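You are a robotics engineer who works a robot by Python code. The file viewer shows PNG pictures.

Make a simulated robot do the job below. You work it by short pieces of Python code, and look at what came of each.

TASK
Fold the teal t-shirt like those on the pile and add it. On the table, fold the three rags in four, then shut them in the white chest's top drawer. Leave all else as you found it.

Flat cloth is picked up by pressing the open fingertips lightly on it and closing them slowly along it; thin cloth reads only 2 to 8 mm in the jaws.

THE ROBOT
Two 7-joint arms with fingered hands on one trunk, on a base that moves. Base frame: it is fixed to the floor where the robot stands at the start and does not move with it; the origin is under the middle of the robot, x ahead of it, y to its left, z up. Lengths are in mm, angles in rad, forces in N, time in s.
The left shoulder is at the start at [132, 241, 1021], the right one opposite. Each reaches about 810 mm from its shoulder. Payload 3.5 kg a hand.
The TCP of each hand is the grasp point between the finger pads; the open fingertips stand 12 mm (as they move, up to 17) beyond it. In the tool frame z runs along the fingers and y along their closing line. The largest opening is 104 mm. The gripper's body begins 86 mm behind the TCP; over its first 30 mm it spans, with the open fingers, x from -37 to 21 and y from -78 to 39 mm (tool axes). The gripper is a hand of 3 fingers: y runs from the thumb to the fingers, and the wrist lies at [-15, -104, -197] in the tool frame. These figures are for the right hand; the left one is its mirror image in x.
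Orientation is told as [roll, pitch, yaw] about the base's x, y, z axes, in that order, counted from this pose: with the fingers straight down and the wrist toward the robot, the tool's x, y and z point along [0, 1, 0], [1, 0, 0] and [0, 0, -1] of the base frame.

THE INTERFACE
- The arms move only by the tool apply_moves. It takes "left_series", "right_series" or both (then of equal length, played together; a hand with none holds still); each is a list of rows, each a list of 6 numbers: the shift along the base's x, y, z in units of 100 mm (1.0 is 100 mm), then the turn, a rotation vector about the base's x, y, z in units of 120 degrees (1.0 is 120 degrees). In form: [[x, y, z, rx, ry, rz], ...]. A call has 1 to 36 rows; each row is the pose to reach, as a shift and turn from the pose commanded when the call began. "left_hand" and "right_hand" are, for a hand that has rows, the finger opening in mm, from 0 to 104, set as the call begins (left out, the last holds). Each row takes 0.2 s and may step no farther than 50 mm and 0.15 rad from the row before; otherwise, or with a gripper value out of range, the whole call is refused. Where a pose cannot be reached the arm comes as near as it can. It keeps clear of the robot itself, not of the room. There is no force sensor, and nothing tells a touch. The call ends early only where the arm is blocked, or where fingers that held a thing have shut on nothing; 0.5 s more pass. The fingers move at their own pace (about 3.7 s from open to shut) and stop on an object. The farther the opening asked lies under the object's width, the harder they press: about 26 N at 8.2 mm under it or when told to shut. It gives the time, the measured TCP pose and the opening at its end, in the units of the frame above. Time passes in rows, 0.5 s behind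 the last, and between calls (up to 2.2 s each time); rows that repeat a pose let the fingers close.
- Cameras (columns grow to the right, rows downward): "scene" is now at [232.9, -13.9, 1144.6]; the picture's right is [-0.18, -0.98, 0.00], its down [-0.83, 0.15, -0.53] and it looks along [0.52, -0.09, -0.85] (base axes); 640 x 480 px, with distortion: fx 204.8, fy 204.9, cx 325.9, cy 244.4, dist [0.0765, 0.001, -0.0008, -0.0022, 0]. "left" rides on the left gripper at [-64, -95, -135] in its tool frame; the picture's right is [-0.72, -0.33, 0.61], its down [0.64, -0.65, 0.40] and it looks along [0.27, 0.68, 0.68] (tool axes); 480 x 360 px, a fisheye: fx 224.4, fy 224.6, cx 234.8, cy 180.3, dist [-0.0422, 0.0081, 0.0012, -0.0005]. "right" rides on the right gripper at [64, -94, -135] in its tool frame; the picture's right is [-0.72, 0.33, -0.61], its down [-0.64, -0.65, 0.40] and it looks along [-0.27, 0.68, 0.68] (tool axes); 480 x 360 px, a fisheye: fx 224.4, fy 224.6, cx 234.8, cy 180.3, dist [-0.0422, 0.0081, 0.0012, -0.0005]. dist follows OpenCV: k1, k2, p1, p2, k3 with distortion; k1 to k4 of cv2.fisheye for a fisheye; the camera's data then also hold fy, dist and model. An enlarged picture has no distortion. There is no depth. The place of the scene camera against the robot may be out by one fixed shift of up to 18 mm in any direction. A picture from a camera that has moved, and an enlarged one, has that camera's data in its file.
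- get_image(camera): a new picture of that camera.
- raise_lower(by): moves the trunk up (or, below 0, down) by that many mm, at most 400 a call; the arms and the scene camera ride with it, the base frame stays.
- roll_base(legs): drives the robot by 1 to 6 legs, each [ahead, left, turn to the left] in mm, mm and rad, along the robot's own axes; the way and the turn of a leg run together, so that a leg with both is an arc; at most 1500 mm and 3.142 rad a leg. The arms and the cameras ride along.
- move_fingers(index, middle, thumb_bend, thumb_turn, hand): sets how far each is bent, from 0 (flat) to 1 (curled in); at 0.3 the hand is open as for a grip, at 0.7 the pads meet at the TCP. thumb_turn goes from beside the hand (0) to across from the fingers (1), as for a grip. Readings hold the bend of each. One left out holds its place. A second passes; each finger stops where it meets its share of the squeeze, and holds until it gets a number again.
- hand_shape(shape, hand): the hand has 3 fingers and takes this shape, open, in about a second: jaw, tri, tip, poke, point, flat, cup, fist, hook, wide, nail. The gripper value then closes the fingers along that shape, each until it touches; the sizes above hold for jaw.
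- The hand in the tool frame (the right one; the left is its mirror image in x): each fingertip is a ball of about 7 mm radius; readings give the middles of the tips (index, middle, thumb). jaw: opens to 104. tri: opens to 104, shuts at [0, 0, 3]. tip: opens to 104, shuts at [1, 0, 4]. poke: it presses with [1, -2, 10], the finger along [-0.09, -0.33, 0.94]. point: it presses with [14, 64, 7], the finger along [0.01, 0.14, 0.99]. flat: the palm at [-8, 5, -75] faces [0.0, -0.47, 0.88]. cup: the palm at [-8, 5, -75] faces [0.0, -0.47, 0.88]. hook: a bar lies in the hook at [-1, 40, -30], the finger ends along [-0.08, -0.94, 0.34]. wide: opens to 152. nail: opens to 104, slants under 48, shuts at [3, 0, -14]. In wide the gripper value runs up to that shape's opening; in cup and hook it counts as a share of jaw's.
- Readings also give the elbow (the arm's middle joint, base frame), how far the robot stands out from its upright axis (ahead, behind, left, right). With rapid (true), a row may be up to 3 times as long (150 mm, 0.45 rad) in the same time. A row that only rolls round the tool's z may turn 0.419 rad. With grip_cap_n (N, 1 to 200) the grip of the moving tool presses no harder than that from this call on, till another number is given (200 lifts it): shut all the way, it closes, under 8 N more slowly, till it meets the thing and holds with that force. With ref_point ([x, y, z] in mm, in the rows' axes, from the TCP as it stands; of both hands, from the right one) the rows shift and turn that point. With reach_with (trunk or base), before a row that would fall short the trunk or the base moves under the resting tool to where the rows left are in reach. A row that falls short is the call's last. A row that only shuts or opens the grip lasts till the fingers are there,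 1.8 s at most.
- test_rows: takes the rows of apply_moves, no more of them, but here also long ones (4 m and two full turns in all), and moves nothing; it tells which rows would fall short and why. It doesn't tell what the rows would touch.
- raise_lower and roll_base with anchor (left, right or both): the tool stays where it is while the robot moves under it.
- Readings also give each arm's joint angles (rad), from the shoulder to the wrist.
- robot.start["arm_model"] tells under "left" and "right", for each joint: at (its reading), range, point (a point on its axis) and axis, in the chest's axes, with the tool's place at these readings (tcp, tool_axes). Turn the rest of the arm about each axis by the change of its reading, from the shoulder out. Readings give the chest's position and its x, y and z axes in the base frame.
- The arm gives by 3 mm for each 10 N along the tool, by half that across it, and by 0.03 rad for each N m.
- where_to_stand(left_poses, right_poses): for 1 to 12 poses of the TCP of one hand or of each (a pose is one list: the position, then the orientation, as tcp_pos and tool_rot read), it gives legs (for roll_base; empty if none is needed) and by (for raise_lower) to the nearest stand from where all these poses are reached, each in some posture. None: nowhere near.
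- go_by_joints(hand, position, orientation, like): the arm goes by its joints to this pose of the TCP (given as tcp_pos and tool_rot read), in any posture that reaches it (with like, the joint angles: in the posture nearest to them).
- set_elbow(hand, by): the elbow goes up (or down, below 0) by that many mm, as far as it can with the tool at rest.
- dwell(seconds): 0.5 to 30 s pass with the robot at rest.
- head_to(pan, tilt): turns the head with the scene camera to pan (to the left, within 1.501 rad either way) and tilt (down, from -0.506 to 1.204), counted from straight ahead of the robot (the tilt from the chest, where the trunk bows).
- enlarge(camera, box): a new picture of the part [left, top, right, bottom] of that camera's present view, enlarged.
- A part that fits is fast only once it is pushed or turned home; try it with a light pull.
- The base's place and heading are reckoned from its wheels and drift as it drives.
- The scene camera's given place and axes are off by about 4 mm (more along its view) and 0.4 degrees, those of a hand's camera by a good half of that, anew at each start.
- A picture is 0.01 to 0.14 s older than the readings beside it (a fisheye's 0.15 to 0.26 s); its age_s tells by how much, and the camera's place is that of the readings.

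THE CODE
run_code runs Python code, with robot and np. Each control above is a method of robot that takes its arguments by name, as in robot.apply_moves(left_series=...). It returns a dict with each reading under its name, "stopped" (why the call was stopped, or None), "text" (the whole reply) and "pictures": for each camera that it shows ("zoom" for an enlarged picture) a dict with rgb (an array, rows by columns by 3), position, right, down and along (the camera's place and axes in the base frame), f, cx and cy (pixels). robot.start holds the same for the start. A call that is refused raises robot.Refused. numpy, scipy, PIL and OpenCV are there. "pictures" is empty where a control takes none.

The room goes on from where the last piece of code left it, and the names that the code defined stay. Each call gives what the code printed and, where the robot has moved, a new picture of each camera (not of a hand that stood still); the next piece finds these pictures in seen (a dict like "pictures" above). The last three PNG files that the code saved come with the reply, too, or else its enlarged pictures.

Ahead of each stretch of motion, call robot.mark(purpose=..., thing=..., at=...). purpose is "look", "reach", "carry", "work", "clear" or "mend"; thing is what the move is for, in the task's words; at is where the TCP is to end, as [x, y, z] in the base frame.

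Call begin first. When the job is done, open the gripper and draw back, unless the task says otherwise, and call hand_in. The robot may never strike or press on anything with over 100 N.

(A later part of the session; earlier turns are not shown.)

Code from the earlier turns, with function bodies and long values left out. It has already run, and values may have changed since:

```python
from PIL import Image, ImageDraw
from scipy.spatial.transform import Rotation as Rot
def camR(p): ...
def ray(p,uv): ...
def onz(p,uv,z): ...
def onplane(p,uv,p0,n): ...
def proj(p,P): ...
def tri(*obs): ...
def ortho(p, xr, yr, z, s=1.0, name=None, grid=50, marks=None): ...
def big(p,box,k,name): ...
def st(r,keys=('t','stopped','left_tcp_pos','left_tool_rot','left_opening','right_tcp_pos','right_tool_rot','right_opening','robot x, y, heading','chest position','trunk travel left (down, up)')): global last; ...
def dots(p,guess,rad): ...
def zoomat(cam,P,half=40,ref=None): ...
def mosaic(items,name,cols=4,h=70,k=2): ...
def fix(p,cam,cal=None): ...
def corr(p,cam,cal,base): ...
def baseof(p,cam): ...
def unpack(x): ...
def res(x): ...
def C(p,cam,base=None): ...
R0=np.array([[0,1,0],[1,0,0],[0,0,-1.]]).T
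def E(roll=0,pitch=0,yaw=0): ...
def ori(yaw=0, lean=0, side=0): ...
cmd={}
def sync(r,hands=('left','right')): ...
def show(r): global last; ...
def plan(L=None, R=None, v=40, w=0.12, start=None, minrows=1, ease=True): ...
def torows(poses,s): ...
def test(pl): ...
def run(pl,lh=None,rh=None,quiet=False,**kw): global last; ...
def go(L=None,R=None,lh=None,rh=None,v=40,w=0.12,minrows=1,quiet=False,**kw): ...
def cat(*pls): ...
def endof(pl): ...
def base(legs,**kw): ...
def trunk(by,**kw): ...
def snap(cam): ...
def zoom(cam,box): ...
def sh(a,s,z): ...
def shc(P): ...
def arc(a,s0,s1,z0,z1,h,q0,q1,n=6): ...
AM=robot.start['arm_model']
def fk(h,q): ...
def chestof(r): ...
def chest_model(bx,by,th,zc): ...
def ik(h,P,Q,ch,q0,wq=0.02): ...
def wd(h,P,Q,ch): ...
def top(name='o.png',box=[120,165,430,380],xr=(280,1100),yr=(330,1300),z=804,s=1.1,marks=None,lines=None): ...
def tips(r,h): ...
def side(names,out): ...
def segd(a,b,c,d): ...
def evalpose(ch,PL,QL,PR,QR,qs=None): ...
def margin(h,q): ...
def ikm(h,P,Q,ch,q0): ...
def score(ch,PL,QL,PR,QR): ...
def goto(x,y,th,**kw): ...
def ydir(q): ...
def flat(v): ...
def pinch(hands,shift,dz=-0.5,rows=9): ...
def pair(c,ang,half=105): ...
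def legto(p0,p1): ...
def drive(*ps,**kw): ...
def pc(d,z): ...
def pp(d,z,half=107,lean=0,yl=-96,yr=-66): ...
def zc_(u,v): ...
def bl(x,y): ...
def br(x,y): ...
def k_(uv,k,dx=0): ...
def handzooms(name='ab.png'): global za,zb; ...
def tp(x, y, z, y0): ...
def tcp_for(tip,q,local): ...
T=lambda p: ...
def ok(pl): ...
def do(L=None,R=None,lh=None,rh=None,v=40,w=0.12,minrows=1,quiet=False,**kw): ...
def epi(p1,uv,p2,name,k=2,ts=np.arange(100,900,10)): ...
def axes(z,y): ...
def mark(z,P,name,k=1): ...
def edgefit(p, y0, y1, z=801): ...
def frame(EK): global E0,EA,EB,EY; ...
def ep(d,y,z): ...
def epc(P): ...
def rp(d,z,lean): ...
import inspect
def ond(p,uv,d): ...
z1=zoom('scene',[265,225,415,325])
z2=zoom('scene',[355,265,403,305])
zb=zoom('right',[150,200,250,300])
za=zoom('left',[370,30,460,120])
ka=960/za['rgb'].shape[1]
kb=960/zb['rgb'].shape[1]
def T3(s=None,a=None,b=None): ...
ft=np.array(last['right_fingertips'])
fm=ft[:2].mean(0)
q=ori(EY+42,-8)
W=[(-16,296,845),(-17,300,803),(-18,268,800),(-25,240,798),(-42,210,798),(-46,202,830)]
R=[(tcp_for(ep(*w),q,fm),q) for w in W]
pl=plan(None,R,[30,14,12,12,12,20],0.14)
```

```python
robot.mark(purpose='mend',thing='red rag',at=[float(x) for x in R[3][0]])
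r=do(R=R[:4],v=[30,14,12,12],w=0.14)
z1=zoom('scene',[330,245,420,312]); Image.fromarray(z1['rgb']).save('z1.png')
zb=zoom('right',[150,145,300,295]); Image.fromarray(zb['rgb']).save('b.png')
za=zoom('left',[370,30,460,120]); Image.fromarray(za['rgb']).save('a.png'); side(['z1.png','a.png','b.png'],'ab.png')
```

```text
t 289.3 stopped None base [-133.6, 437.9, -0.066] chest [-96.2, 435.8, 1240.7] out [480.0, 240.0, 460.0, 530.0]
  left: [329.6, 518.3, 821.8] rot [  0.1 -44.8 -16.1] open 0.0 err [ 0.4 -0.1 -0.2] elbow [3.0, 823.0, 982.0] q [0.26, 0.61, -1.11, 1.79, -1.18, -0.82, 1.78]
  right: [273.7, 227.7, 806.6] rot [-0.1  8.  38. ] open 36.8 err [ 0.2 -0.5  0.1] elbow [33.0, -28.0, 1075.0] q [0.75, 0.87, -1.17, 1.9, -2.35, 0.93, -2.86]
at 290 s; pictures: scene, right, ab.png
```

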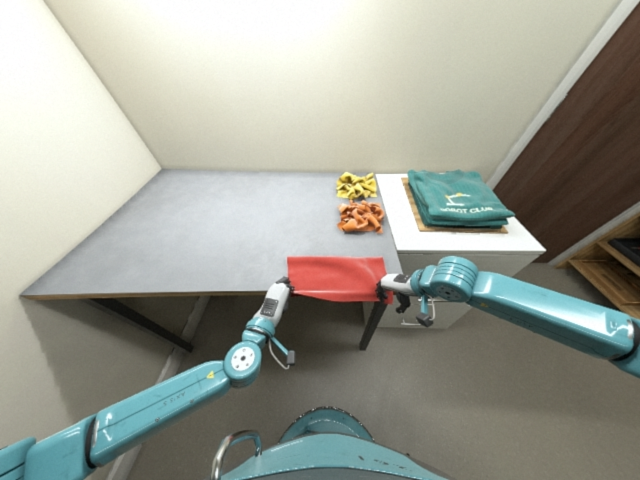

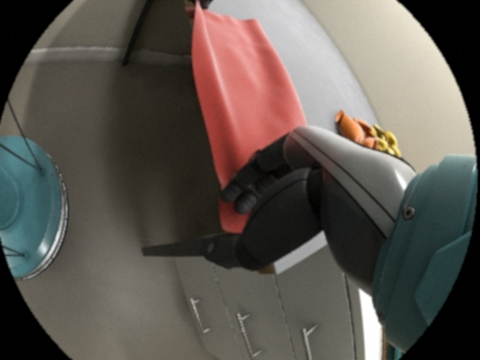

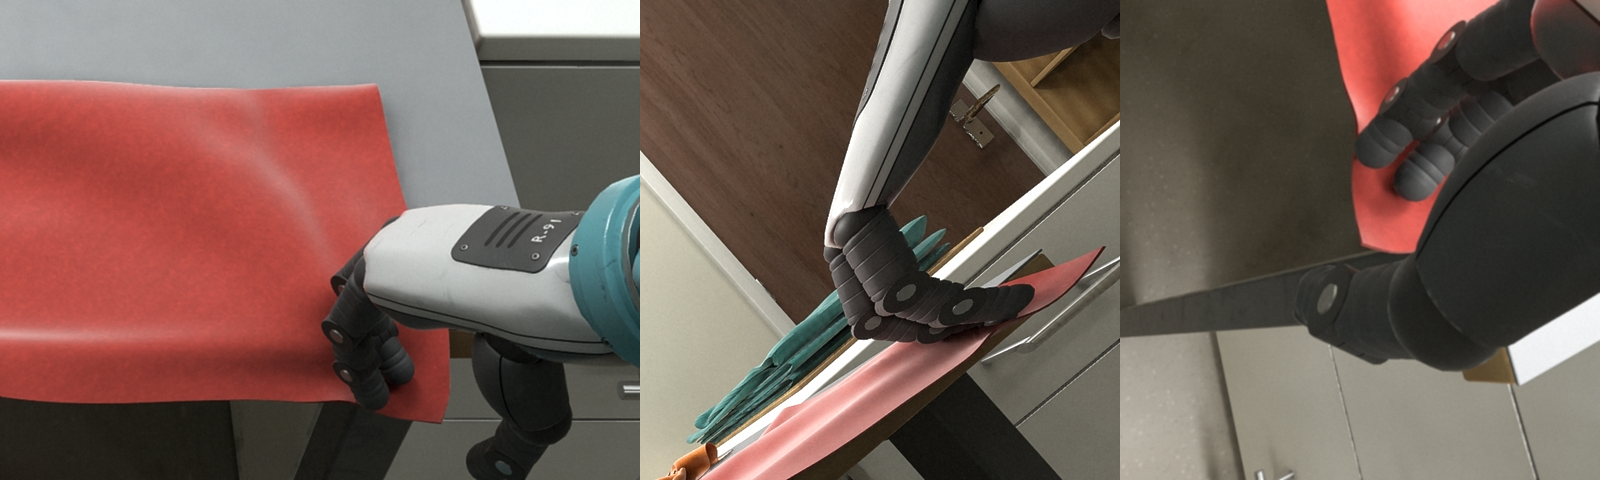

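```python
print(AM['left']['range'],AM['right']['range'])
def rollx(a): return Rot.from_rotvec(EA*np.radians(a))
def fold2(yl0,yr0,dn,df,lyaw=15,llean=60,lroll=150,ryaw=10,rlean=5,r0=-10,r1=50,n=8,zend=826,hk=0.88):
    # grips start at y=yl0 and end at y=yr0; dn: near grip, df: far grip
    L=[];R=[]; ym=(yl0+yr0)/2; rad=(yl0-yr0)/2
    for t in np.linspace(0,1,n+1):
        a=np.pi*t; y=ym+rad*np.cos(a); h=hk*rad*np.sin(a)
        L.append((ep(dn,y,812+(zend-812)*t+h),rollx(lroll*t)*ori(EY+lyaw,llean)))
        R.append((ep(df,y,812+(zend-812)*t+h),rollx(r0+(r1-r0)*t)*ori(EY+ryaw,rlean)))
    return L,R
def chain(h,W,ch,q0):
    out=[];q=np.array(q0,float); lo,hi=np.array(AM[h]['range']).T
    for p,Q in W:
        q,e,er,el=ik(h,p,Q,ch,q); out.append((q,e,er,el,np.minimum(q-lo,hi-q).min()))
    return out
L,R=fold2(523,236,-10,112)
ch=chestof(last)
for h,W in (('left',L),('right',R)):
    for (p,Q),o in zip(W,chain(h,W,ch,last[h+'_joint angles'])): print(h,round(wd(h,p,Q,ch)),o[0].round(2),round(o[1],1),round(o[2],2),o[3].round(0),round(o[4],2))
```

```text
[[-1.15192, 2.96706], [-0.40143, 2.56563], [-2.56563, 2.56563], [0.03491, 2.51327], [-2.86234, 2.86234], [-2.00713, 2.00713], [-3.00197, 3.00197]] [[-1.15192, 2.96706], [-0.40143, 2.56563], [-2.56563, 2.56563], [0.03491, 2.51327], [-2.86234, 2.86234], [-2.00713, 2.00713], [-3.00197, 3.00197]]
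left 486 [ 0.2  0.2 -1.1  1.4 -1.6 -1.4  2. ] 0.0 0.0 [ -9. 717. 943.] 0.63
left 459 [ 0.2  0.3 -1.1  1.5 -1.6 -1.4  1.5] 0.0 0.0 [ -5. 724. 945.] 0.64
left 447 [ 0.3  0.2 -1.2  1.6 -1.6 -1.3  1.1] 0.0 0.0 [  3. 710. 945.] 0.62
left 453 [ 0.3  0.1 -1.2  1.6 -1.6 -1.3  0.7] 0.0 0.0 [ 12. 680. 945.] 0.52
left 476 [ 0.3 -0.  -1.3  1.4 -1.7 -1.2  0.4] 0.0 0.0 [ 19. 640. 948.] 0.39
left 510 [ 0.4 -0.1 -1.3  1.2 -1.7 -1.2  0.2] 0.0 0.0 [ 23. 596. 958.] 0.25
left 548 [ 0.4 -0.3 -1.3  0.9 -1.7 -1.1 -0. ] 0.0 0.0 [ 24. 551. 975.] 0.09
left 583 [ 0.5 -0.4 -1.6  0.6 -1.4 -1.1 -0.2] 6.2 0.03 [ 38. 524. 995.] 0.0
left 609 [ 0.5 -0.4 -1.6  0.5 -1.4 -1.  -0.4] 16.8 0.09 [ 32. 524. 993.] 0.0
right 585 [ 1.1 -0.4 -1.6  0.5 -2.8  0.9 -2. ] 4.9 0.02 [ 147.  324. 1103.] 0.0
right 546 [ 1.2 -0.2 -1.5  0.9 -2.7  1.1 -2. ] 0.0 0.0 [ 174.  259. 1108.] 0.14
right 503 [ 1.2  0.1 -1.4  1.3 -2.7  1.1 -1.9] 0.0 0.0 [ 182.  190. 1110.] 0.18
right 464 [ 1.2  0.3 -1.4  1.5 -2.6  1.1 -1.9] 0.0 0.0 [ 173.  122. 1109.] 0.23
right 438 [ 1.1  0.5 -1.3  1.6 -2.5  0.9 -1.9] 0.0 0.0 [ 146.   60. 1108.] 0.31
right 432 [ 1.1  0.7 -1.2  1.7 -2.4  0.7 -2. ] 0.0 0.0 [ 109.   14. 1100.] 0.42
right 448 [ 1.   0.8 -1.2  1.6 -2.2  0.4 -2.2] 0.0 0.0 [  82.  -14. 1103.] 0.64
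right 481 [ 0.8  0.8 -1.   1.4 -1.6  0.3 -2.9] 0.0 0.0 [  54.   -5. 1063.] 0.08
right 523 [ 0.6  0.7 -0.9  1.3 -1.6  0.3 -3. ] 10.5 0.12 [  38.   14. 1033.] 0.0
at 290 s; pictures: none, as the robot has not moved
```

```python
import itertools
def chainm(h,W,ch,q0):
    out=[];q=np.array(q0,float)
    for p,Q in W:
        q,m,pts=ikm(h,p,Q,ch,q); out.append((q,m,pts))
    return out
def trunkclear(pts,P,bx,by,ch):
    a=np.array([bx,by,700.]); b=ch[0]
    return min(segd(pts[3],pts[5],a,b),segd(pts[5],np.array(P),a,b))
res=[]
for bx,by,zc in itertools.product([-133,-180],[360,400,438],[1240,1160,1090]):
    ch=chest_model(bx,by,-0.066,zc)
    L,R=fold2(523,236,-10,112,lyaw=20,ryaw=10,rlean=8,r0=0,r1=45,n=4)
    a=chainm('left',L,ch,last['left_joint angles']); b=chainm('right',R,ch,last['right_joint angles'])
    print(bx,by,zc,'L',[round(o[1],2) for o in a],round(min(trunkclear(o[2],w[0],bx,by,ch) for o,w in zip(a,L))),'R',[round(o[1],2) for o in b],round(wd('left',*L[-1],ch)),round(wd('right',*R[0],ch)))
```

```text
-133 360 1240 L [np.float64(0.68), np.float64(0.74), np.float64(0.57), np.float64(0.4), np.float64(0.22)] 195 R [np.float64(-0.3), np.float64(0.22), np.float64(0.2), np.float64(0.25), np.float64(0.67)] 562 608
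-133 360 1160 L [np.float64(0.63), np.float64(0.48), np.float64(0.59), np.float64(0.47), np.float64(0.42)] 197 R [np.float64(-0.04), np.float64(0.31), np.float64(0.38), np.float64(0.27), np.float64(0.5)] 492 565
-133 360 1090 L [np.float64(0.31), np.float64(0.2), np.float64(0.33), np.float64(0.48), np.float64(0.48)] 188 R [np.float64(0.06), np.float64(0.36), np.float64(0.5), np.float64(0.4), np.float64(0.43)] 432 530
-133 400 1240 L [np.float64(0.63), np.float64(0.65), np.float64(0.5), np.float64(0.26), np.float64(-0.03)] 166 R [np.float64(-0.07), np.float64(0.35), np.float64(0.2), np.float64(0.4), np.float64(-0.06)] 584 584
-133 400 1160 L [np.float64(0.62), np.float64(0.56), np.float64(0.54), np.float64(0.36), np.float64(0.28)] 201 R [np.float64(0.12), np.float64(0.43), np.float64(0.37), np.float64(0.36), np.float64(0.5)] 517 539
-133 400 1090 L [np.float64(0.38), np.float64(0.29), np.float64(0.45), np.float64(0.37), np.float64(0.34)] 188 R [np.float64(0.2), np.float64(0.49), np.float64(0.5), np.float64(0.44), np.float64(0.5)] 460 502
-133 438 1240 L [np.float64(0.54), np.float64(0.56), np.float64(0.4), np.float64(0.1), np.float64(-0.21)] 167 R [np.float64(0.1), np.float64(0.35), np.float64(0.22), np.float64(0.5), np.float64(0.5)] 607 564
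-133 438 1160 L [np.float64(0.52), np.float64(0.53), np.float64(0.45), np.float64(0.23), np.float64(0.13)] 192 R [np.float64(0.26), np.float64(0.48), np.float64(0.39), np.float64(0.48), np.float64(0.73)] 542 517
-133 438 1090 L [np.float64(0.46), np.float64(0.39), np.float64(0.42), np.float64(0.25), np.float64(0.21)] 195 R [np.float64(0.33), np.float64(0.51), np.float64(0.51), np.float64(0.45), np.float64(0.5)] 488 478
-180 360 1240 L [np.float64(0.68), np.float64(0.72), np.float64(0.56), np.float64(0.37), np.float64(0.12)] 208 R [np.float64(-0.55), np.float64(0.11), np.float64(0.34), np.float64(0.39), np.float64(0.76)] 578 641
-180 360 1160 L [np.float64(0.72), np.float64(0.58), np.float64(0.64), np.float64(0.47), np.float64(0.4)] 239 R [np.float64(-0.24), np.float64(0.25), np.float64(0.48), np.float64(0.4), np.float64(0.5)] 507 598
-180 360 1090 L [np.float64(0.4), np.float64(0.29), np.float64(0.41), np.float64(0.48), np.float64(0.48)] 231 R [np.float64(-0.04), np.float64(0.31), np.float64(0.51), np.float64(0.49), np.float64(0.5)] 446 563
-180 400 1240 L [np.float64(0.6), np.float64(0.63), np.float64(0.49), np.float64(0.22), np.float64(-0.12)] 185 R [np.float64(-0.33), np.float64(0.27), np.float64(0.34), np.float64(0.5), np.float64(0.5)] 599 619
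-180 400 1160 L [np.float64(0.68), np.float64(0.66), np.float64(0.53), np.float64(0.35), np.float64(0.25)] 236 R [np.float64(0.0), np.float64(0.39), np.float64(0.48), np.float64(0.48), np.float64(0.5)] 531 574
-180 400 1090 L [np.float64(0.47), np.float64(0.38), np.float64(0.51), np.float64(0.38), np.float64(0.35)] 230 R [np.float64(0.14), np.float64(0.44), np.float64(0.53), np.float64(0.58), np.float64(0.67)] 473 537
-180 438 1240 L [np.float64(0.51), np.float64(0.53), np.float64(0.37), np.float64(0.03), np.float64(-0.3)] 189 R [np.float64(-0.15), np.float64(0.39), np.float64(0.36), np.float64(0.59), np.float64(0.5)] 621 599
-180 438 1160 L [np.float64(0.62), np.float64(0.62), np.float64(0.45), np.float64(0.22), np.float64(0.09)] 216 R [np.float64(0.17), np.float64(0.5), np.float64(0.5), np.float64(0.5), np.float64(0.5)] 556 553
-180 438 1090 L [np.float64(0.55), np.float64(0.48), np.float64(0.44), np.float64(0.26), np.float64(0.21)] 238 R [np.float64(0.28), np.float64(0.52), np.float64(0.58), np.float64(0.65), np.float64(0.64)] 501 515
at 290 s; pictures: none, as the robot has not moved
```

```python
robot.mark(purpose='reach',thing='red rag',at=[float(x) for x in ep(112,523,812)])
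r=trunk(-100,anchor='both')
L,R=fold2(523,236,-10,112,lyaw=20,ryaw=10,rlean=8,r0=0,r1=45,n=8)
pre_L=[(ep(-50,515,830),ori(EY+5,55))]; pre_R=[(ep(60,400,900),ori(EY+20,5))]
pl=plan(pre_L+L,pre_R+R,40,0.14); test(pl)
```

```text
t 291.8 stopped None base [-133.6, 437.9, -0.066] chest [-66.0, 434.0, 1141.8] out [480.0, 240.0, 500.0, 550.0]
  left: [329.7, 518.6, 822.1] rot [  0.1 -44.8 -16.1] open 0.0 err [0. 0. 0.] elbow [29.0, 853.0, 902.0] q [0.33, 0.74, -1.07, 2.23, -0.91, -0.98, 1.42]
  right: [274.5, 228.0, 806.7] rot [-0.2  8.  37.9] open 36.5 err [0. 0. 0.] elbow [56.0, -54.0, 1009.0] q [0.91, 1.0, -1.05, 2.22, -2.23, 1.18, -2.75]
31 rows: every row is in reach
left fingertips at the last pose, as now bent (base frame): [[315.0, 239.0, 825.0], [310.0, 226.0, 830.0], [309.0, 236.0, 831.0]]
right fingertips at the last pose, as now bent (base frame): [[455.0, 234.0, 832.0], [457.0, 222.0, 820.0], [406.0, 231.0, 817.0]]
at 292 s; pictures: scene
```

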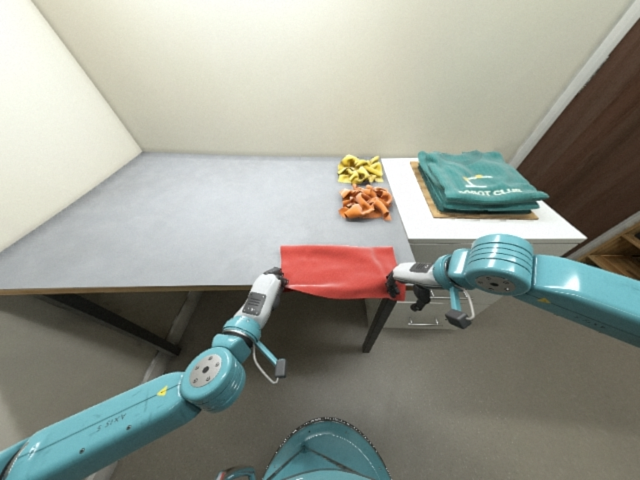

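```python
pL,qL=cmd['left']; pR,qR=cmd['right']
L=[(pL+3*ydir(qL),qL),(ep(-22,519,826),qL),(ep(-52,514,818),ori(EY,54)),(ep(-62,506,802),ori(EY+20,60))]
R=[(pR+[0,0,25],qR),(ep(-20,262,868),ori(EY+38,-4)),(ep(25,330,900),ori(EY+25,3)),(ep(85,420,905),ori(EY+10,8))]
robot.mark(purpose='reach',thing='red rag',at=[float(x) for x in R[-1][0]])
r=do(L=L,R=R,lh=32,rh=42,v=[7,20,32,36],w=0.13)
z1=zoom('scene',[260,215,420,325]); Image.fromarray(z1['rgb']).resize((1280,960),Image.BICUBIC).save('z1.png')
handzooms()
```

```text
t 295.2 stopped None base [-133.6, 437.9, -0.066] chest [-65.5, 433.9, 1139.9] out [610.0, 240.0, 350.0, 350.0]
  left: [275.2, 508.6, 801.7] rot [ -0.5 -60.2  16.5] open 32.6 err [-0.2 -0.4 -0.3] elbow [-39.0, 723.0, 837.0] q [0.11, 0.25, -1.14, 1.83, -1.66, -1.51, 1.58]
  right: [415.7, 413.4, 904.4] rot [ 0.  -8.   6.3] open 41.9 err [-0.5  0.1 -0.6] elbow [207.0, 127.0, 1011.0] q [1.29, 0.25, -1.22, 1.83, -2.71, 1.58, -2.01]
at 295 s; pictures: scene, right, left, z1.png, ab.png
```

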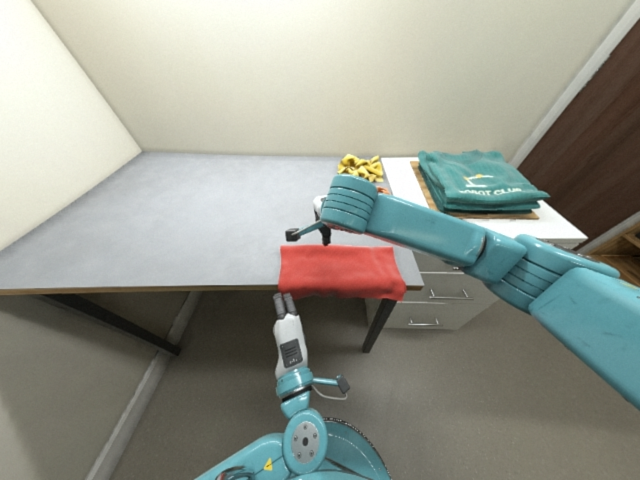

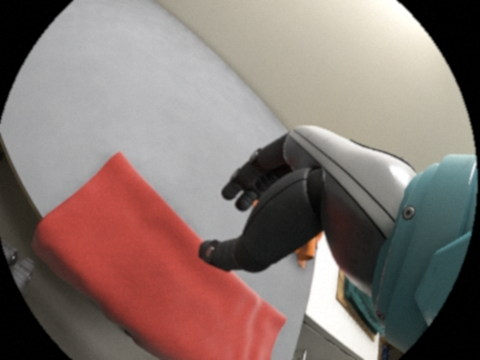

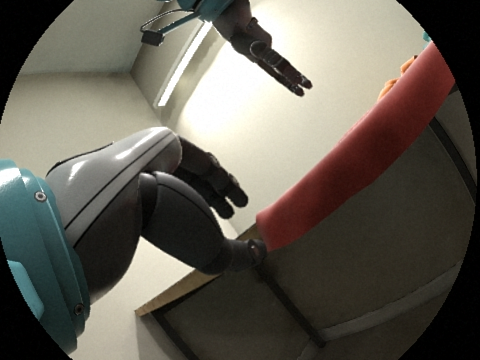

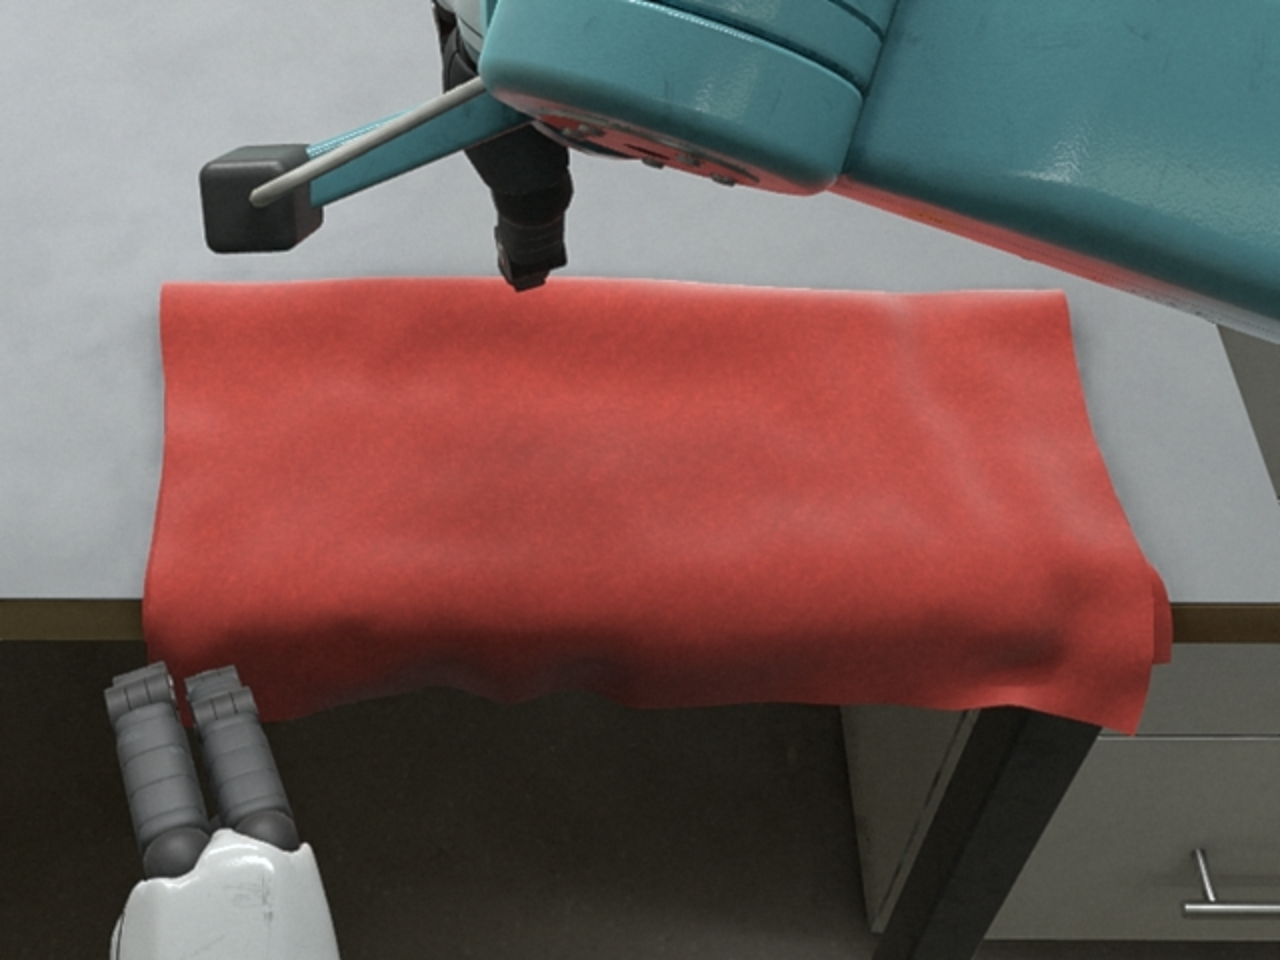

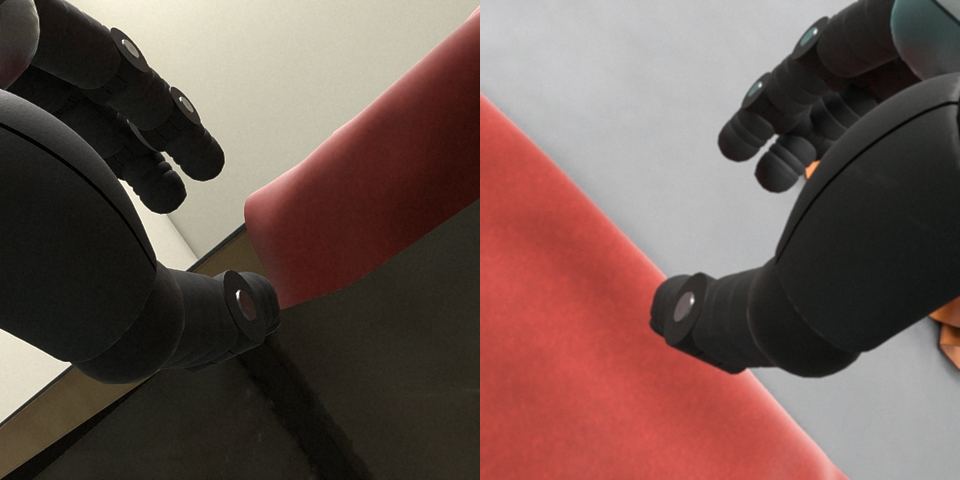

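```python
z2=zoom('scene',[265,270,335,322]); Image.fromarray(z2['rgb']).resize((1280,960),Image.BICUBIC).save('z2.png')
za=zoom('left',[235,170,335,270]); Image.fromarray(za['rgb']).resize((960,960),Image.BICUBIC).save('a.png')
zb=zoom('right',[10,140,150,280]); Image.fromarray(zb['rgb']).resize((960,960),Image.BICUBIC).save('b.png')
for uv in [(162,284),(500,278),(1065,292),(145,600),(1168,603)]: print(uv,epc(onz(z1,k_(uv,2),808)).round(0))
for uv in [(280,720),(440,686),(700,708),(1135,735),(1170,662)]:
    print(uv,[epc(ond(z1,k_(uv,2),d)).round(0) for d in (-35,-25,-15)])
```

```text
(162, 284) [127. 550. 808.]
(500, 278) [130. 426. 808.]
(1065, 292) [124. 219. 808.]
(145, 600) [ -5. 535. 808.]
(1168, 603) [ -5. 213. 808.]
(280, 720) [array([-35., 492., 786.]), array([-25., 496., 766.]), array([-15., 499., 746.])]
(440, 686) [array([-35., 441., 809.]), array([-25., 442., 790.]), array([-15., 444., 770.])]
(700, 708) [array([-35., 361., 795.]), array([-25., 359., 775.]), array([-15., 357., 756.])]
(1135, 735) [array([-35., 223., 778.]), array([-25., 215., 757.]), array([-15., 207., 737.])]
(1170, 662) [array([-35., 225., 825.]), array([-25., 217., 807.]), array([-15., 210., 788.])]
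at 295 s; pictures: z2.png, a.png, b.png
```

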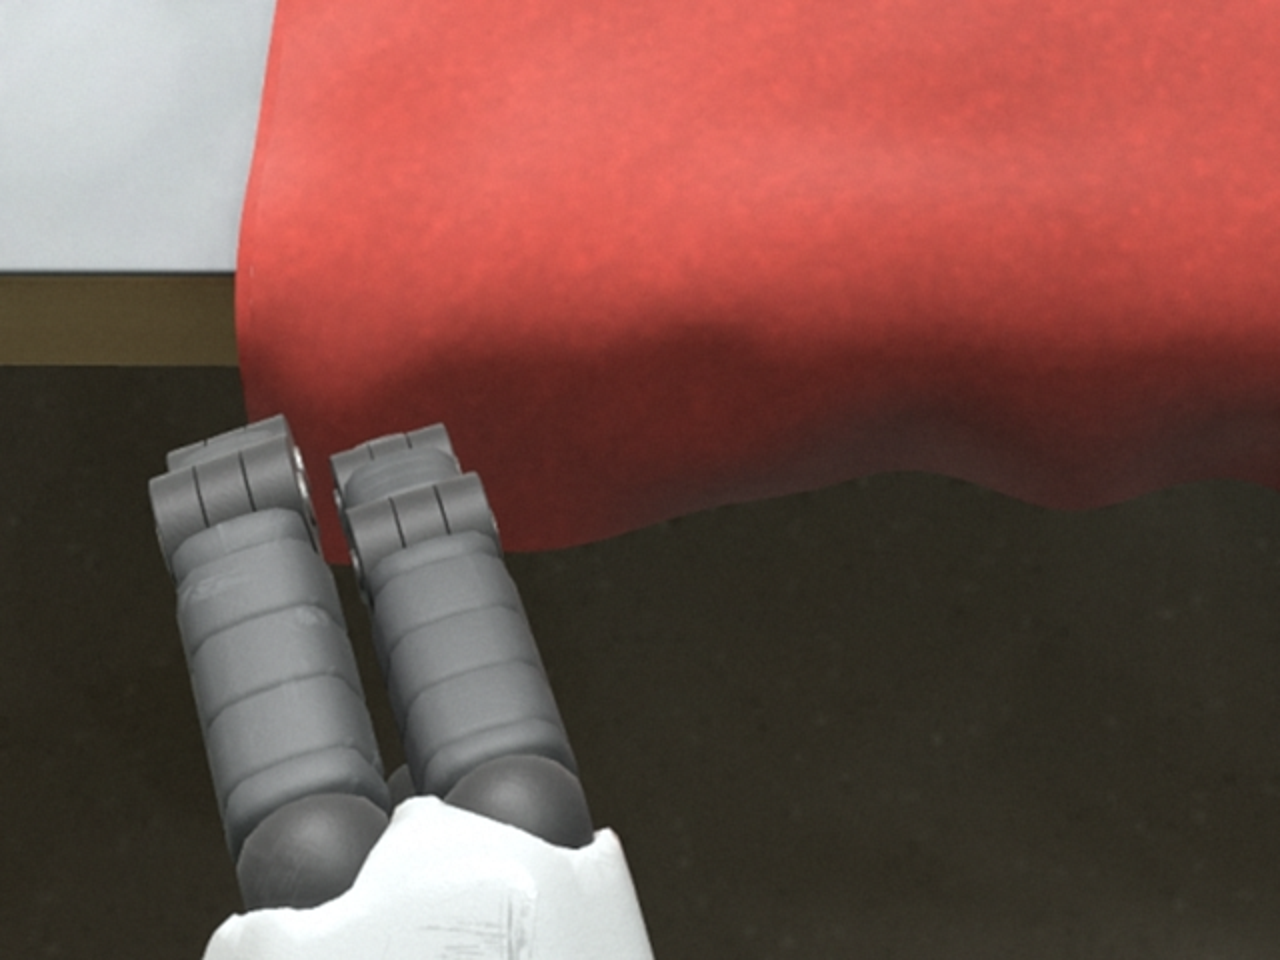

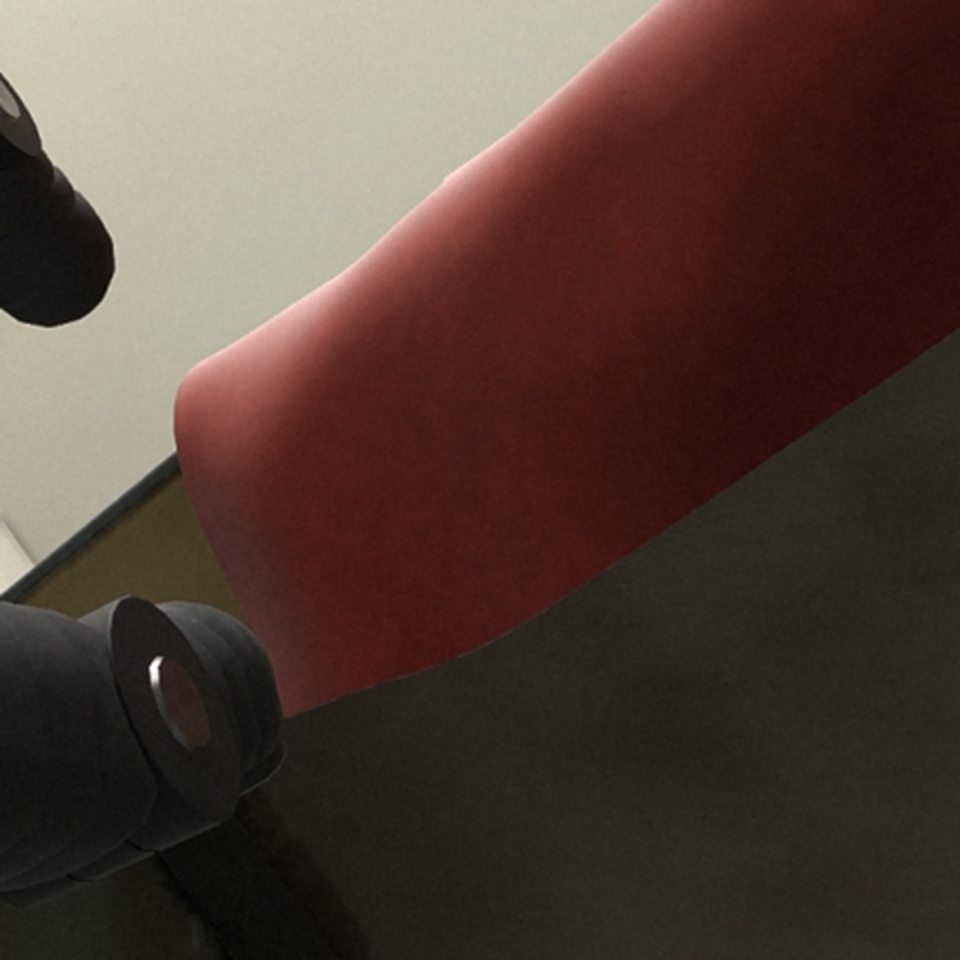

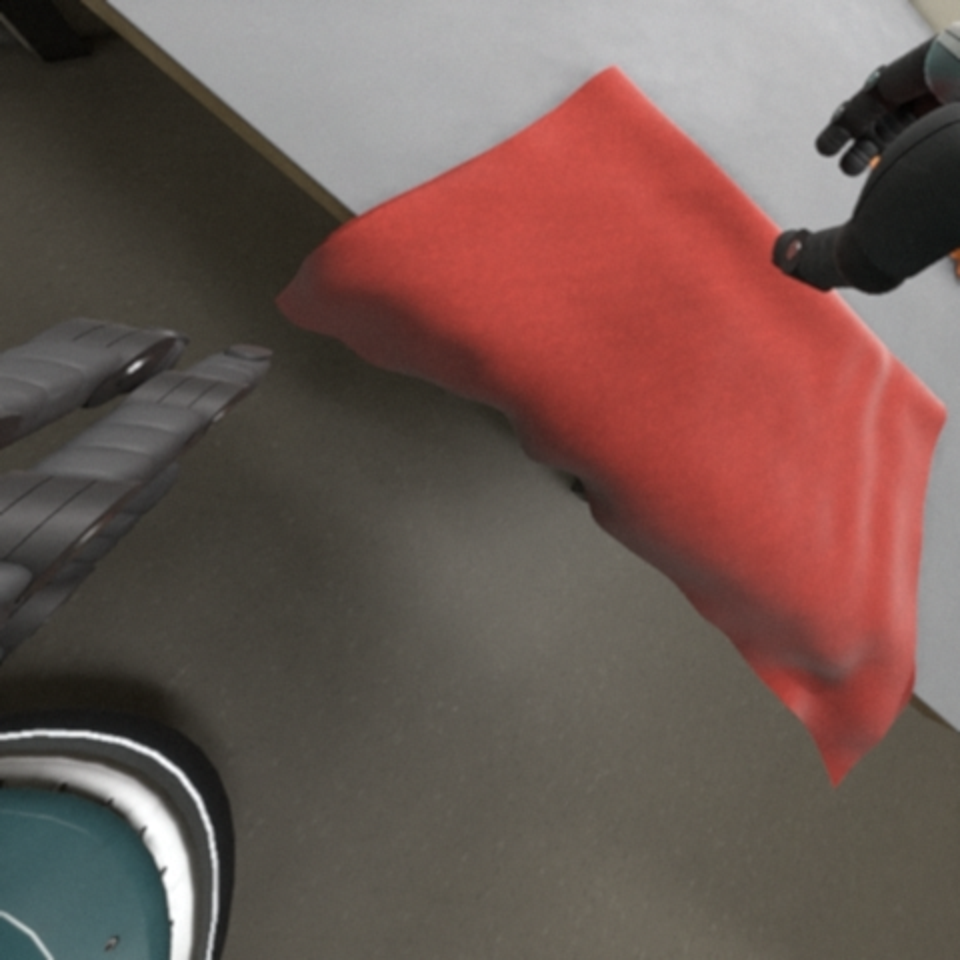

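```python
T3(None,(275,722),(277,302))
X,res=tri((z1,k_((1135,735),2)),(zb,k_((836,787),2))); print(epc(X),res)
X,res=tri((z1,k_((162,284),2)),(zb,k_((614,66),2))); print(epc(X),res)
X,res=tri((z1,k_((1065,292),2)),(zb,k_((946,415),2))); print(epc(X),res)
for uv in [(480,648),(700,510),(955,333)]: print(uv,[epc(ond(za,k_(uv,2),d)).round(0) for d in (-30,-20)])
print(epc(onz(za,k_((177,455),2),801)),epc(ond(za,k_((177,455),2),0)),epc(ond(za,k_((0,600),2),0)))
```

```text
[-28.7 533.7 768.4] [0.9 0.9]
[-37.5 224.7 782.3] [0.5 0.5]
[122.9 548.2 811.5] [0.8 0.8]
[115.2 222.8 815.3] [1.9 1.9]
(480, 648) [array([-30., 506., 764.]), array([-20., 513., 762.])]
(700, 510) [array([-30., 477., 764.]), array([-20., 482., 763.])]
(955, 333) [array([-30., 448., 765.]), array([-20., 452., 764.])]
[ 25.8 566.8 801. ] [  0.  546.3 799.5] [  0.  588.3 799.4]
at 295 s; pictures: none, as the robot has not moved
```

```python
qL=ori(EY-8,75); qR=ori(EY+15,75)
th=lambda o:np.array([0,-(o/2+8),3.])
def bythumb(d,y,z,q,o): return (tcp_for(ep(d,y,z),q,th(o)),q)
L=[bythumb(-62,512,765,ori(EY+10,66),56),bythumb(-58,516,757,ori(EY,72),56),bythumb(-50,518,754,qL,56),bythumb(-13,517,754,qL,56)]
R=[(ep(10,330,890),ori(EY+15,28)),(ep(-60,255,835),ori(EY+15,58)),bythumb(-62,233,766,qR,56),bythumb(-20,241,766,qR,56)]
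pl=plan(L,R,[45,40,30,16],0.14); test(pl)
print(epc(L[-1][0]),epc(R[-1][0]))
```

```text
12 rows: right hand would fall short: row 3, 4, 5, 6, 7, 8, 9, 10, 11, 12 (row 3: joint 5 at its end (1 is at the shoulder); short by 32.0 mm and 0.122 rad; another posture of the arm reaches the last pose; with reach_with the robot looks for a place from which the rows are in reach)
left fingertips at the last pose, as now bent (base frame): [[340.0, 507.0, 810.0], [343.0, 524.0, 810.0], [328.0, 515.0, 765.0]]
right fingertips at the last pose, as now bent (base frame): [[315.0, 252.0, 827.0], [319.0, 235.0, 828.0], [301.0, 242.0, 773.0]]
[ -6.6 516.1 789.5] [-13.8 242.7 801.5]
at 295 s; pictures: scene
```

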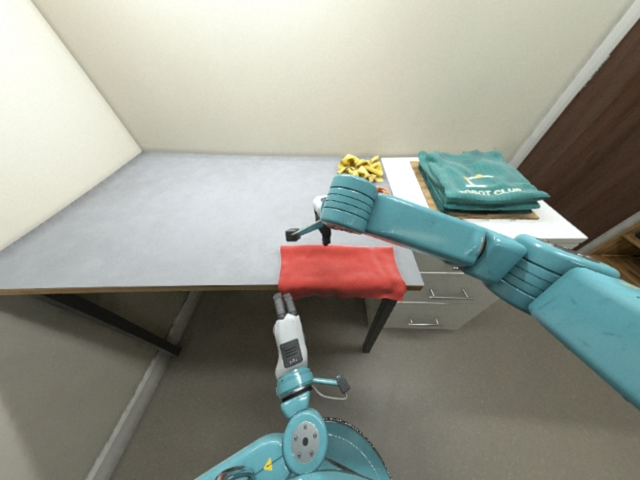

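```python
ch=chestof(last); qr=np.array(last['right_joint angles'])
for yaw in (15,30,42):
  for lean in (60,75):
    q=ori(EY+yaw,lean); P=bythumb(-20,241,766,q,56)[0]; sols=[]
    for s5,s6,s7 in [(-2.7,-0.5,-2.5),(0.4,0.5,0.5),(1.2,-0.9,-1.7),(-1.9,0.9,1.4),(2.5,-0.5,-2),(-1,-0.8,1.5),(2,.8,-1.5)]:
        q0=np.r_[0.3,0.8,-0.9,1.9,s5,s6,s7]; x,m,pts=ikm('right',P,q,ch,q0)
        if m>0 and not any(np.abs(x-y).max()<0.4 for y in sols): sols.append(x)
    print(yaw,lean,round(wd('right',P,q,ch)),[list(x.round(1)) for x in sols])
for yaw in (30,42):
    qR=ori(EY+yaw,70)
    R=[(ep(10,330,890),ori(EY+yaw,20)),(ep(-60,245,835),ori(EY+yaw,50)),bythumb(-62,223,766,qR,56),bythumb(-20,241,766,qR,56)]
    pl=plan(L,R,[45,40,30,16],0.14); test(pl)
```

```text
15 60 366 [[np.float64(-0.2), np.float64(0.5), np.float64(-0.5), np.float64(2.0), np.float64(1.2), np.float64(0.5), np.float64(-0.9)], [np.float64(-0.1), np.float64(0.6), np.float64(-0.6), np.float64(2.0), np.float64(-1.8), np.float64(-0.6), np.float64(2.2)], [np.float64(-0.3), np.float64(0.0), np.float64(-0.0), np.float64(2.0), np.float64(2.4), np.float64(-0.3), np.float64(-2.4)], [np.float64(0.1), np.float64(0.8), np.float64(-0.9), np.float64(2.0), np.float64(1.5), np.float64(0.8), np.float64(-1.0)]]
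15 75 415 [[np.float64(-0.1), np.float64(0.6), np.float64(-0.6), np.float64(1.8), np.float64(0.8), np.float64(0.8), np.float64(-0.5)], [np.float64(-0.0), np.float64(0.6), np.float64(-0.7), np.float64(1.8), np.float64(-2.2), np.float64(-0.9), np.float64(2.5)], [np.float64(-0.3), np.float64(-0.2), np.float64(0.1), np.float64(1.8), np.float64(2.5), np.float64(-0.8), np.float64(-2.5)]]
30 60 380 [[np.float64(-0.1), np.float64(0.7), np.float64(-0.5), np.float64(1.9), np.float64(0.7), np.float64(0.4), np.float64(-0.3)], [np.float64(-0.2), np.float64(0.2), np.float64(0.0), np.float64(1.9), np.float64(2.1), np.float64(-0.5), np.float64(-1.9)], [np.float64(0.2), np.float64(0.9), np.float64(-1.0), np.float64(1.9), np.float64(-1.9), np.float64(-0.7), np.float64(2.5)], [np.float64(0.2), np.float64(0.9), np.float64(-1.0), np.float64(1.9), np.float64(1.3), np.float64(0.7), np.float64(-0.6)]]
30 75 427 [[np.float64(-0.0), np.float64(0.7), np.float64(-0.6), np.float64(1.7), np.float64(0.6), np.float64(0.8), np.float64(-0.1)], [np.float64(-0.2), np.float64(0.0), np.float64(0.1), np.float64(1.7), np.float64(2.4), np.float64(-0.9), np.float64(-2.3)], [np.float64(-0.2), np.float64(0.2), np.float64(-0.0), np.float64(1.7), np.float64(-0.4), np.float64(0.8), np.float64(0.7)], [np.float64(0.5), np.float64(0.9), np.float64(-1.4), np.float64(1.7), np.float64(-2.0), np.float64(-1.2), np.float64(2.7)]]
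42 60 399 [[np.float64(0.1), np.float64(0.8), np.float64(-0.6), np.float64(1.8), np.float64(-2.7), np.float64(-0.5), np.float64(-3.0)], [np.float64(0.1), np.float64(0.8), np.float64(-0.6), np.float64(1.8), np.float64(0.4), np.float64(0.5), np.float64(0.2)], [np.float64(-0.1), np.float64(0.4), np.float64(-0.1), np.float64(1.8), np.float64(2.2), np.float64(-0.6), np.float64(-1.9)], [np.float64(-0.1), np.float64(0.7), np.float64(-0.3), np.float64(1.8), np.float64(-0.2), np.float64(0.5), np.float64(0.7)], [np.float64(0.8), np.float64(1.1), np.float64(-1.6), np.float64(1.8), np.float64(-1.9), np.float64(-0.8), np.float64(2.8)], [np.float64(0.3), np.float64(1.0), np.float64(-0.9), np.float64(1.8), np.float64(0.8), np.float64(0.6), np.float64(-0.1)]]
42 75 445 [[np.float64(0.1), np.float64(0.8), np.float64(-0.7), np.float64(1.6), np.float64(-2.7), np.float64(-0.9), np.float64(-3.0)], [np.float64(0.1), np.float64(0.8), np.float64(-0.7), np.float64(1.6), np.float64(0.4), np.float64(0.9), np.float64(0.2)], [np.float64(-0.1), np.float64(0.1), np.float64(0.1), np.float64(1.6), np.float64(2.3), np.float64(-1.0), np.float64(-2.1)], [np.float64(-0.1), np.float64(0.5), np.float64(-0.3), np.float64(1.6), np.float64(-0.1), np.float64(0.8), np.float64(0.6)], [np.float64(0.9), np.float64(0.9), np.float64(-1.8), np.float64(1.6), np.float64(-2.0), np.float64(-1.3), np.float64(2.9)]]
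12 rows: right hand would fall short: row 8, 9, 10, 11, 12 (row 8: joint 5, 7 at its end (1 is at the shoulder); short by 20.0 mm and 0.14 rad; another posture of the arm reaches the last pose; with reach_with the robot looks for a place from which the rows are in reach)
left fingertips at the last pose, as now bent (base frame): [[340.0, 507.0, 810.0], [343.0, 524.0, 810.0], [328.0, 515.0, 765.0]]
right fingertips at the last pose, as now bent (base frame): [[317.0, 258.0, 825.0], [325.0, 243.0, 826.0], [302.0, 243.0, 773.0]]
14 rows: every row is in reach
left fingertips at the last pose, as now bent (base frame): [[340.0, 507.0, 810.0], [343.0, 524.0, 810.0], [328.0, 515.0, 765.0]]
right fingertips at the last pose, as now bent (base frame): [[313.0, 261.0, 825.0], [324.0, 248.0, 826.0], [301.0, 244.0, 773.0]]
at 295 s; pictures: scene
```

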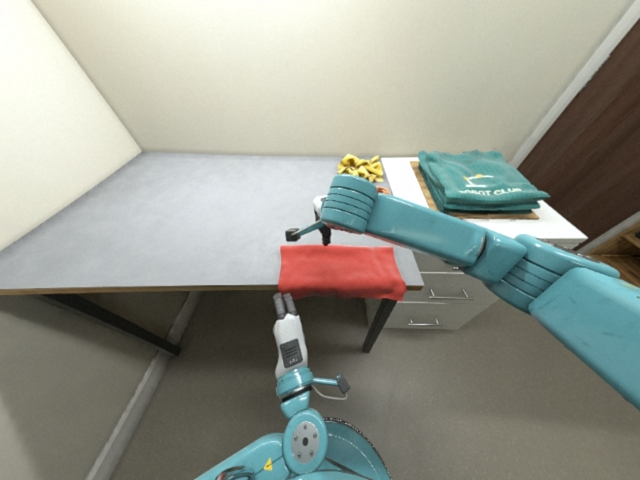

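```python
def handpts(h,q,ch):
    p,Rm,pts=fk(h,q); sg=1 if h=='right' else -1
    loc=np.array([[0,35,12],[0,-35,12],[0,55,-50],[0,40,-86],[0,-78,-90],[64*sg+20*sg,-110,-135],[-15*sg,-150,-197],[-15*sg,-104,-197]])
    return ch[0]+(p+loc@Rm.T)@ch[1].T
Pe=ep(-75,228,868); Qe=ori(EY+20,60)
qe,m,_=ikm('right',Pe,Qe,ch,[0.1,0.8,-0.7,2.0,0.8,0.5,-0.4]); print(qe.round(2),m)
for t in np.linspace(0,1,11):
    X=np.array([epc(x) for x in handpts('right',qr+(qe-qr)*t,ch)]); i=X[:,2].argmin()
    print(round(t,1),'tip',X[0].round(0),'lowest',i,X[i].round(0))
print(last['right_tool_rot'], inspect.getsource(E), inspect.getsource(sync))
```

```text
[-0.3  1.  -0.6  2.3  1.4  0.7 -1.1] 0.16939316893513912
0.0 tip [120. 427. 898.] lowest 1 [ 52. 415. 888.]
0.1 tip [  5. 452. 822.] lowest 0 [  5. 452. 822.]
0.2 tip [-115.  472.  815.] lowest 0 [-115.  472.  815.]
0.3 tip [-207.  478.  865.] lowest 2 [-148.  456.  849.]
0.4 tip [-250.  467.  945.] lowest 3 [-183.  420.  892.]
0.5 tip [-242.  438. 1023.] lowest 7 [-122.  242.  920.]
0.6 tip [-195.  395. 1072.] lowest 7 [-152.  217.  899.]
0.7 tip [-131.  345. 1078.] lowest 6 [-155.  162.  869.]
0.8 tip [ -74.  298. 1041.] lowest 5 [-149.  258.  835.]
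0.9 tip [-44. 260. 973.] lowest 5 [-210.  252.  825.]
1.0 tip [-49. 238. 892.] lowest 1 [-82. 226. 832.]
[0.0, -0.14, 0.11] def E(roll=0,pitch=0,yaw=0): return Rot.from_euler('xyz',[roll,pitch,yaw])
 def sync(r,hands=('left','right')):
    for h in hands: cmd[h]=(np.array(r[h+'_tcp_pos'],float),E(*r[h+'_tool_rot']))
at 295 s; pictures: none, as the robot has not moved
```

```python
qR=ori(EY+42,70)
L=[bythumb(-62,512,768,ori(EY+10,66),56),bythumb(-58,516,757,ori(EY,72),56),bythumb(-50,518,754,qL,56),bythumb(-13,517,754,qL,56)]
R=[(ep(10,330,890),ori(EY+42,20)),(ep(-60,235,835),ori(EY+42,50)),bythumb(-62,213,764,qR,56),bythumb(-20,241,765,qR,56)]
robot.mark(purpose='mend',thing='red rag',at=[float(x) for x in R[-1][0]])
r=do(L=L,R=R,lh=56,rh=56,v=[45,40,30,16],w=0.14)
handzooms()
z1=zoom('scene',[260,215,420,325]); Image.fromarray(z1['rgb']).resize((1280,960),Image.BICUBIC).save('z1.png')
print([epc(t).round(0) for h in ('left','right') for t in tips(r,h)])
```

```text
t 298.9 stopped None base [-133.6, 438.0, -0.066] chest [-65.7, 434.0, 1140.3] out [480.0, 240.0, 450.0, 510.0]
  left: [331.8, 515.4, 788.8] rot [ -0.4 -75.2 -11.4] open 55.4 err [ 0.5  0.  -0.7] elbow [27.0, 803.0, 869.0] q [0.34, 0.55, -1.25, 1.64, -1.83, -1.25, 2.17]
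  right: [307.2, 248.5, 799.3] rot [ -0.3 -70.   38.6] open 55.4 err [ 0.4  0.8 -0.6] elbow [-83.0, 3.0, 901.0] q [0.04, 0.74, -0.56, 1.68, -2.88, -0.73, -2.86]
[array([  6., 508., 822.]), array([  7., 526., 821.]), array([-12., 517., 753.]), array([ -6., 263., 831.]), array([  6., 250., 831.]), array([-20., 243., 764.])]
at 299 s; pictures: scene, right, left, ab.png, z1.png
```

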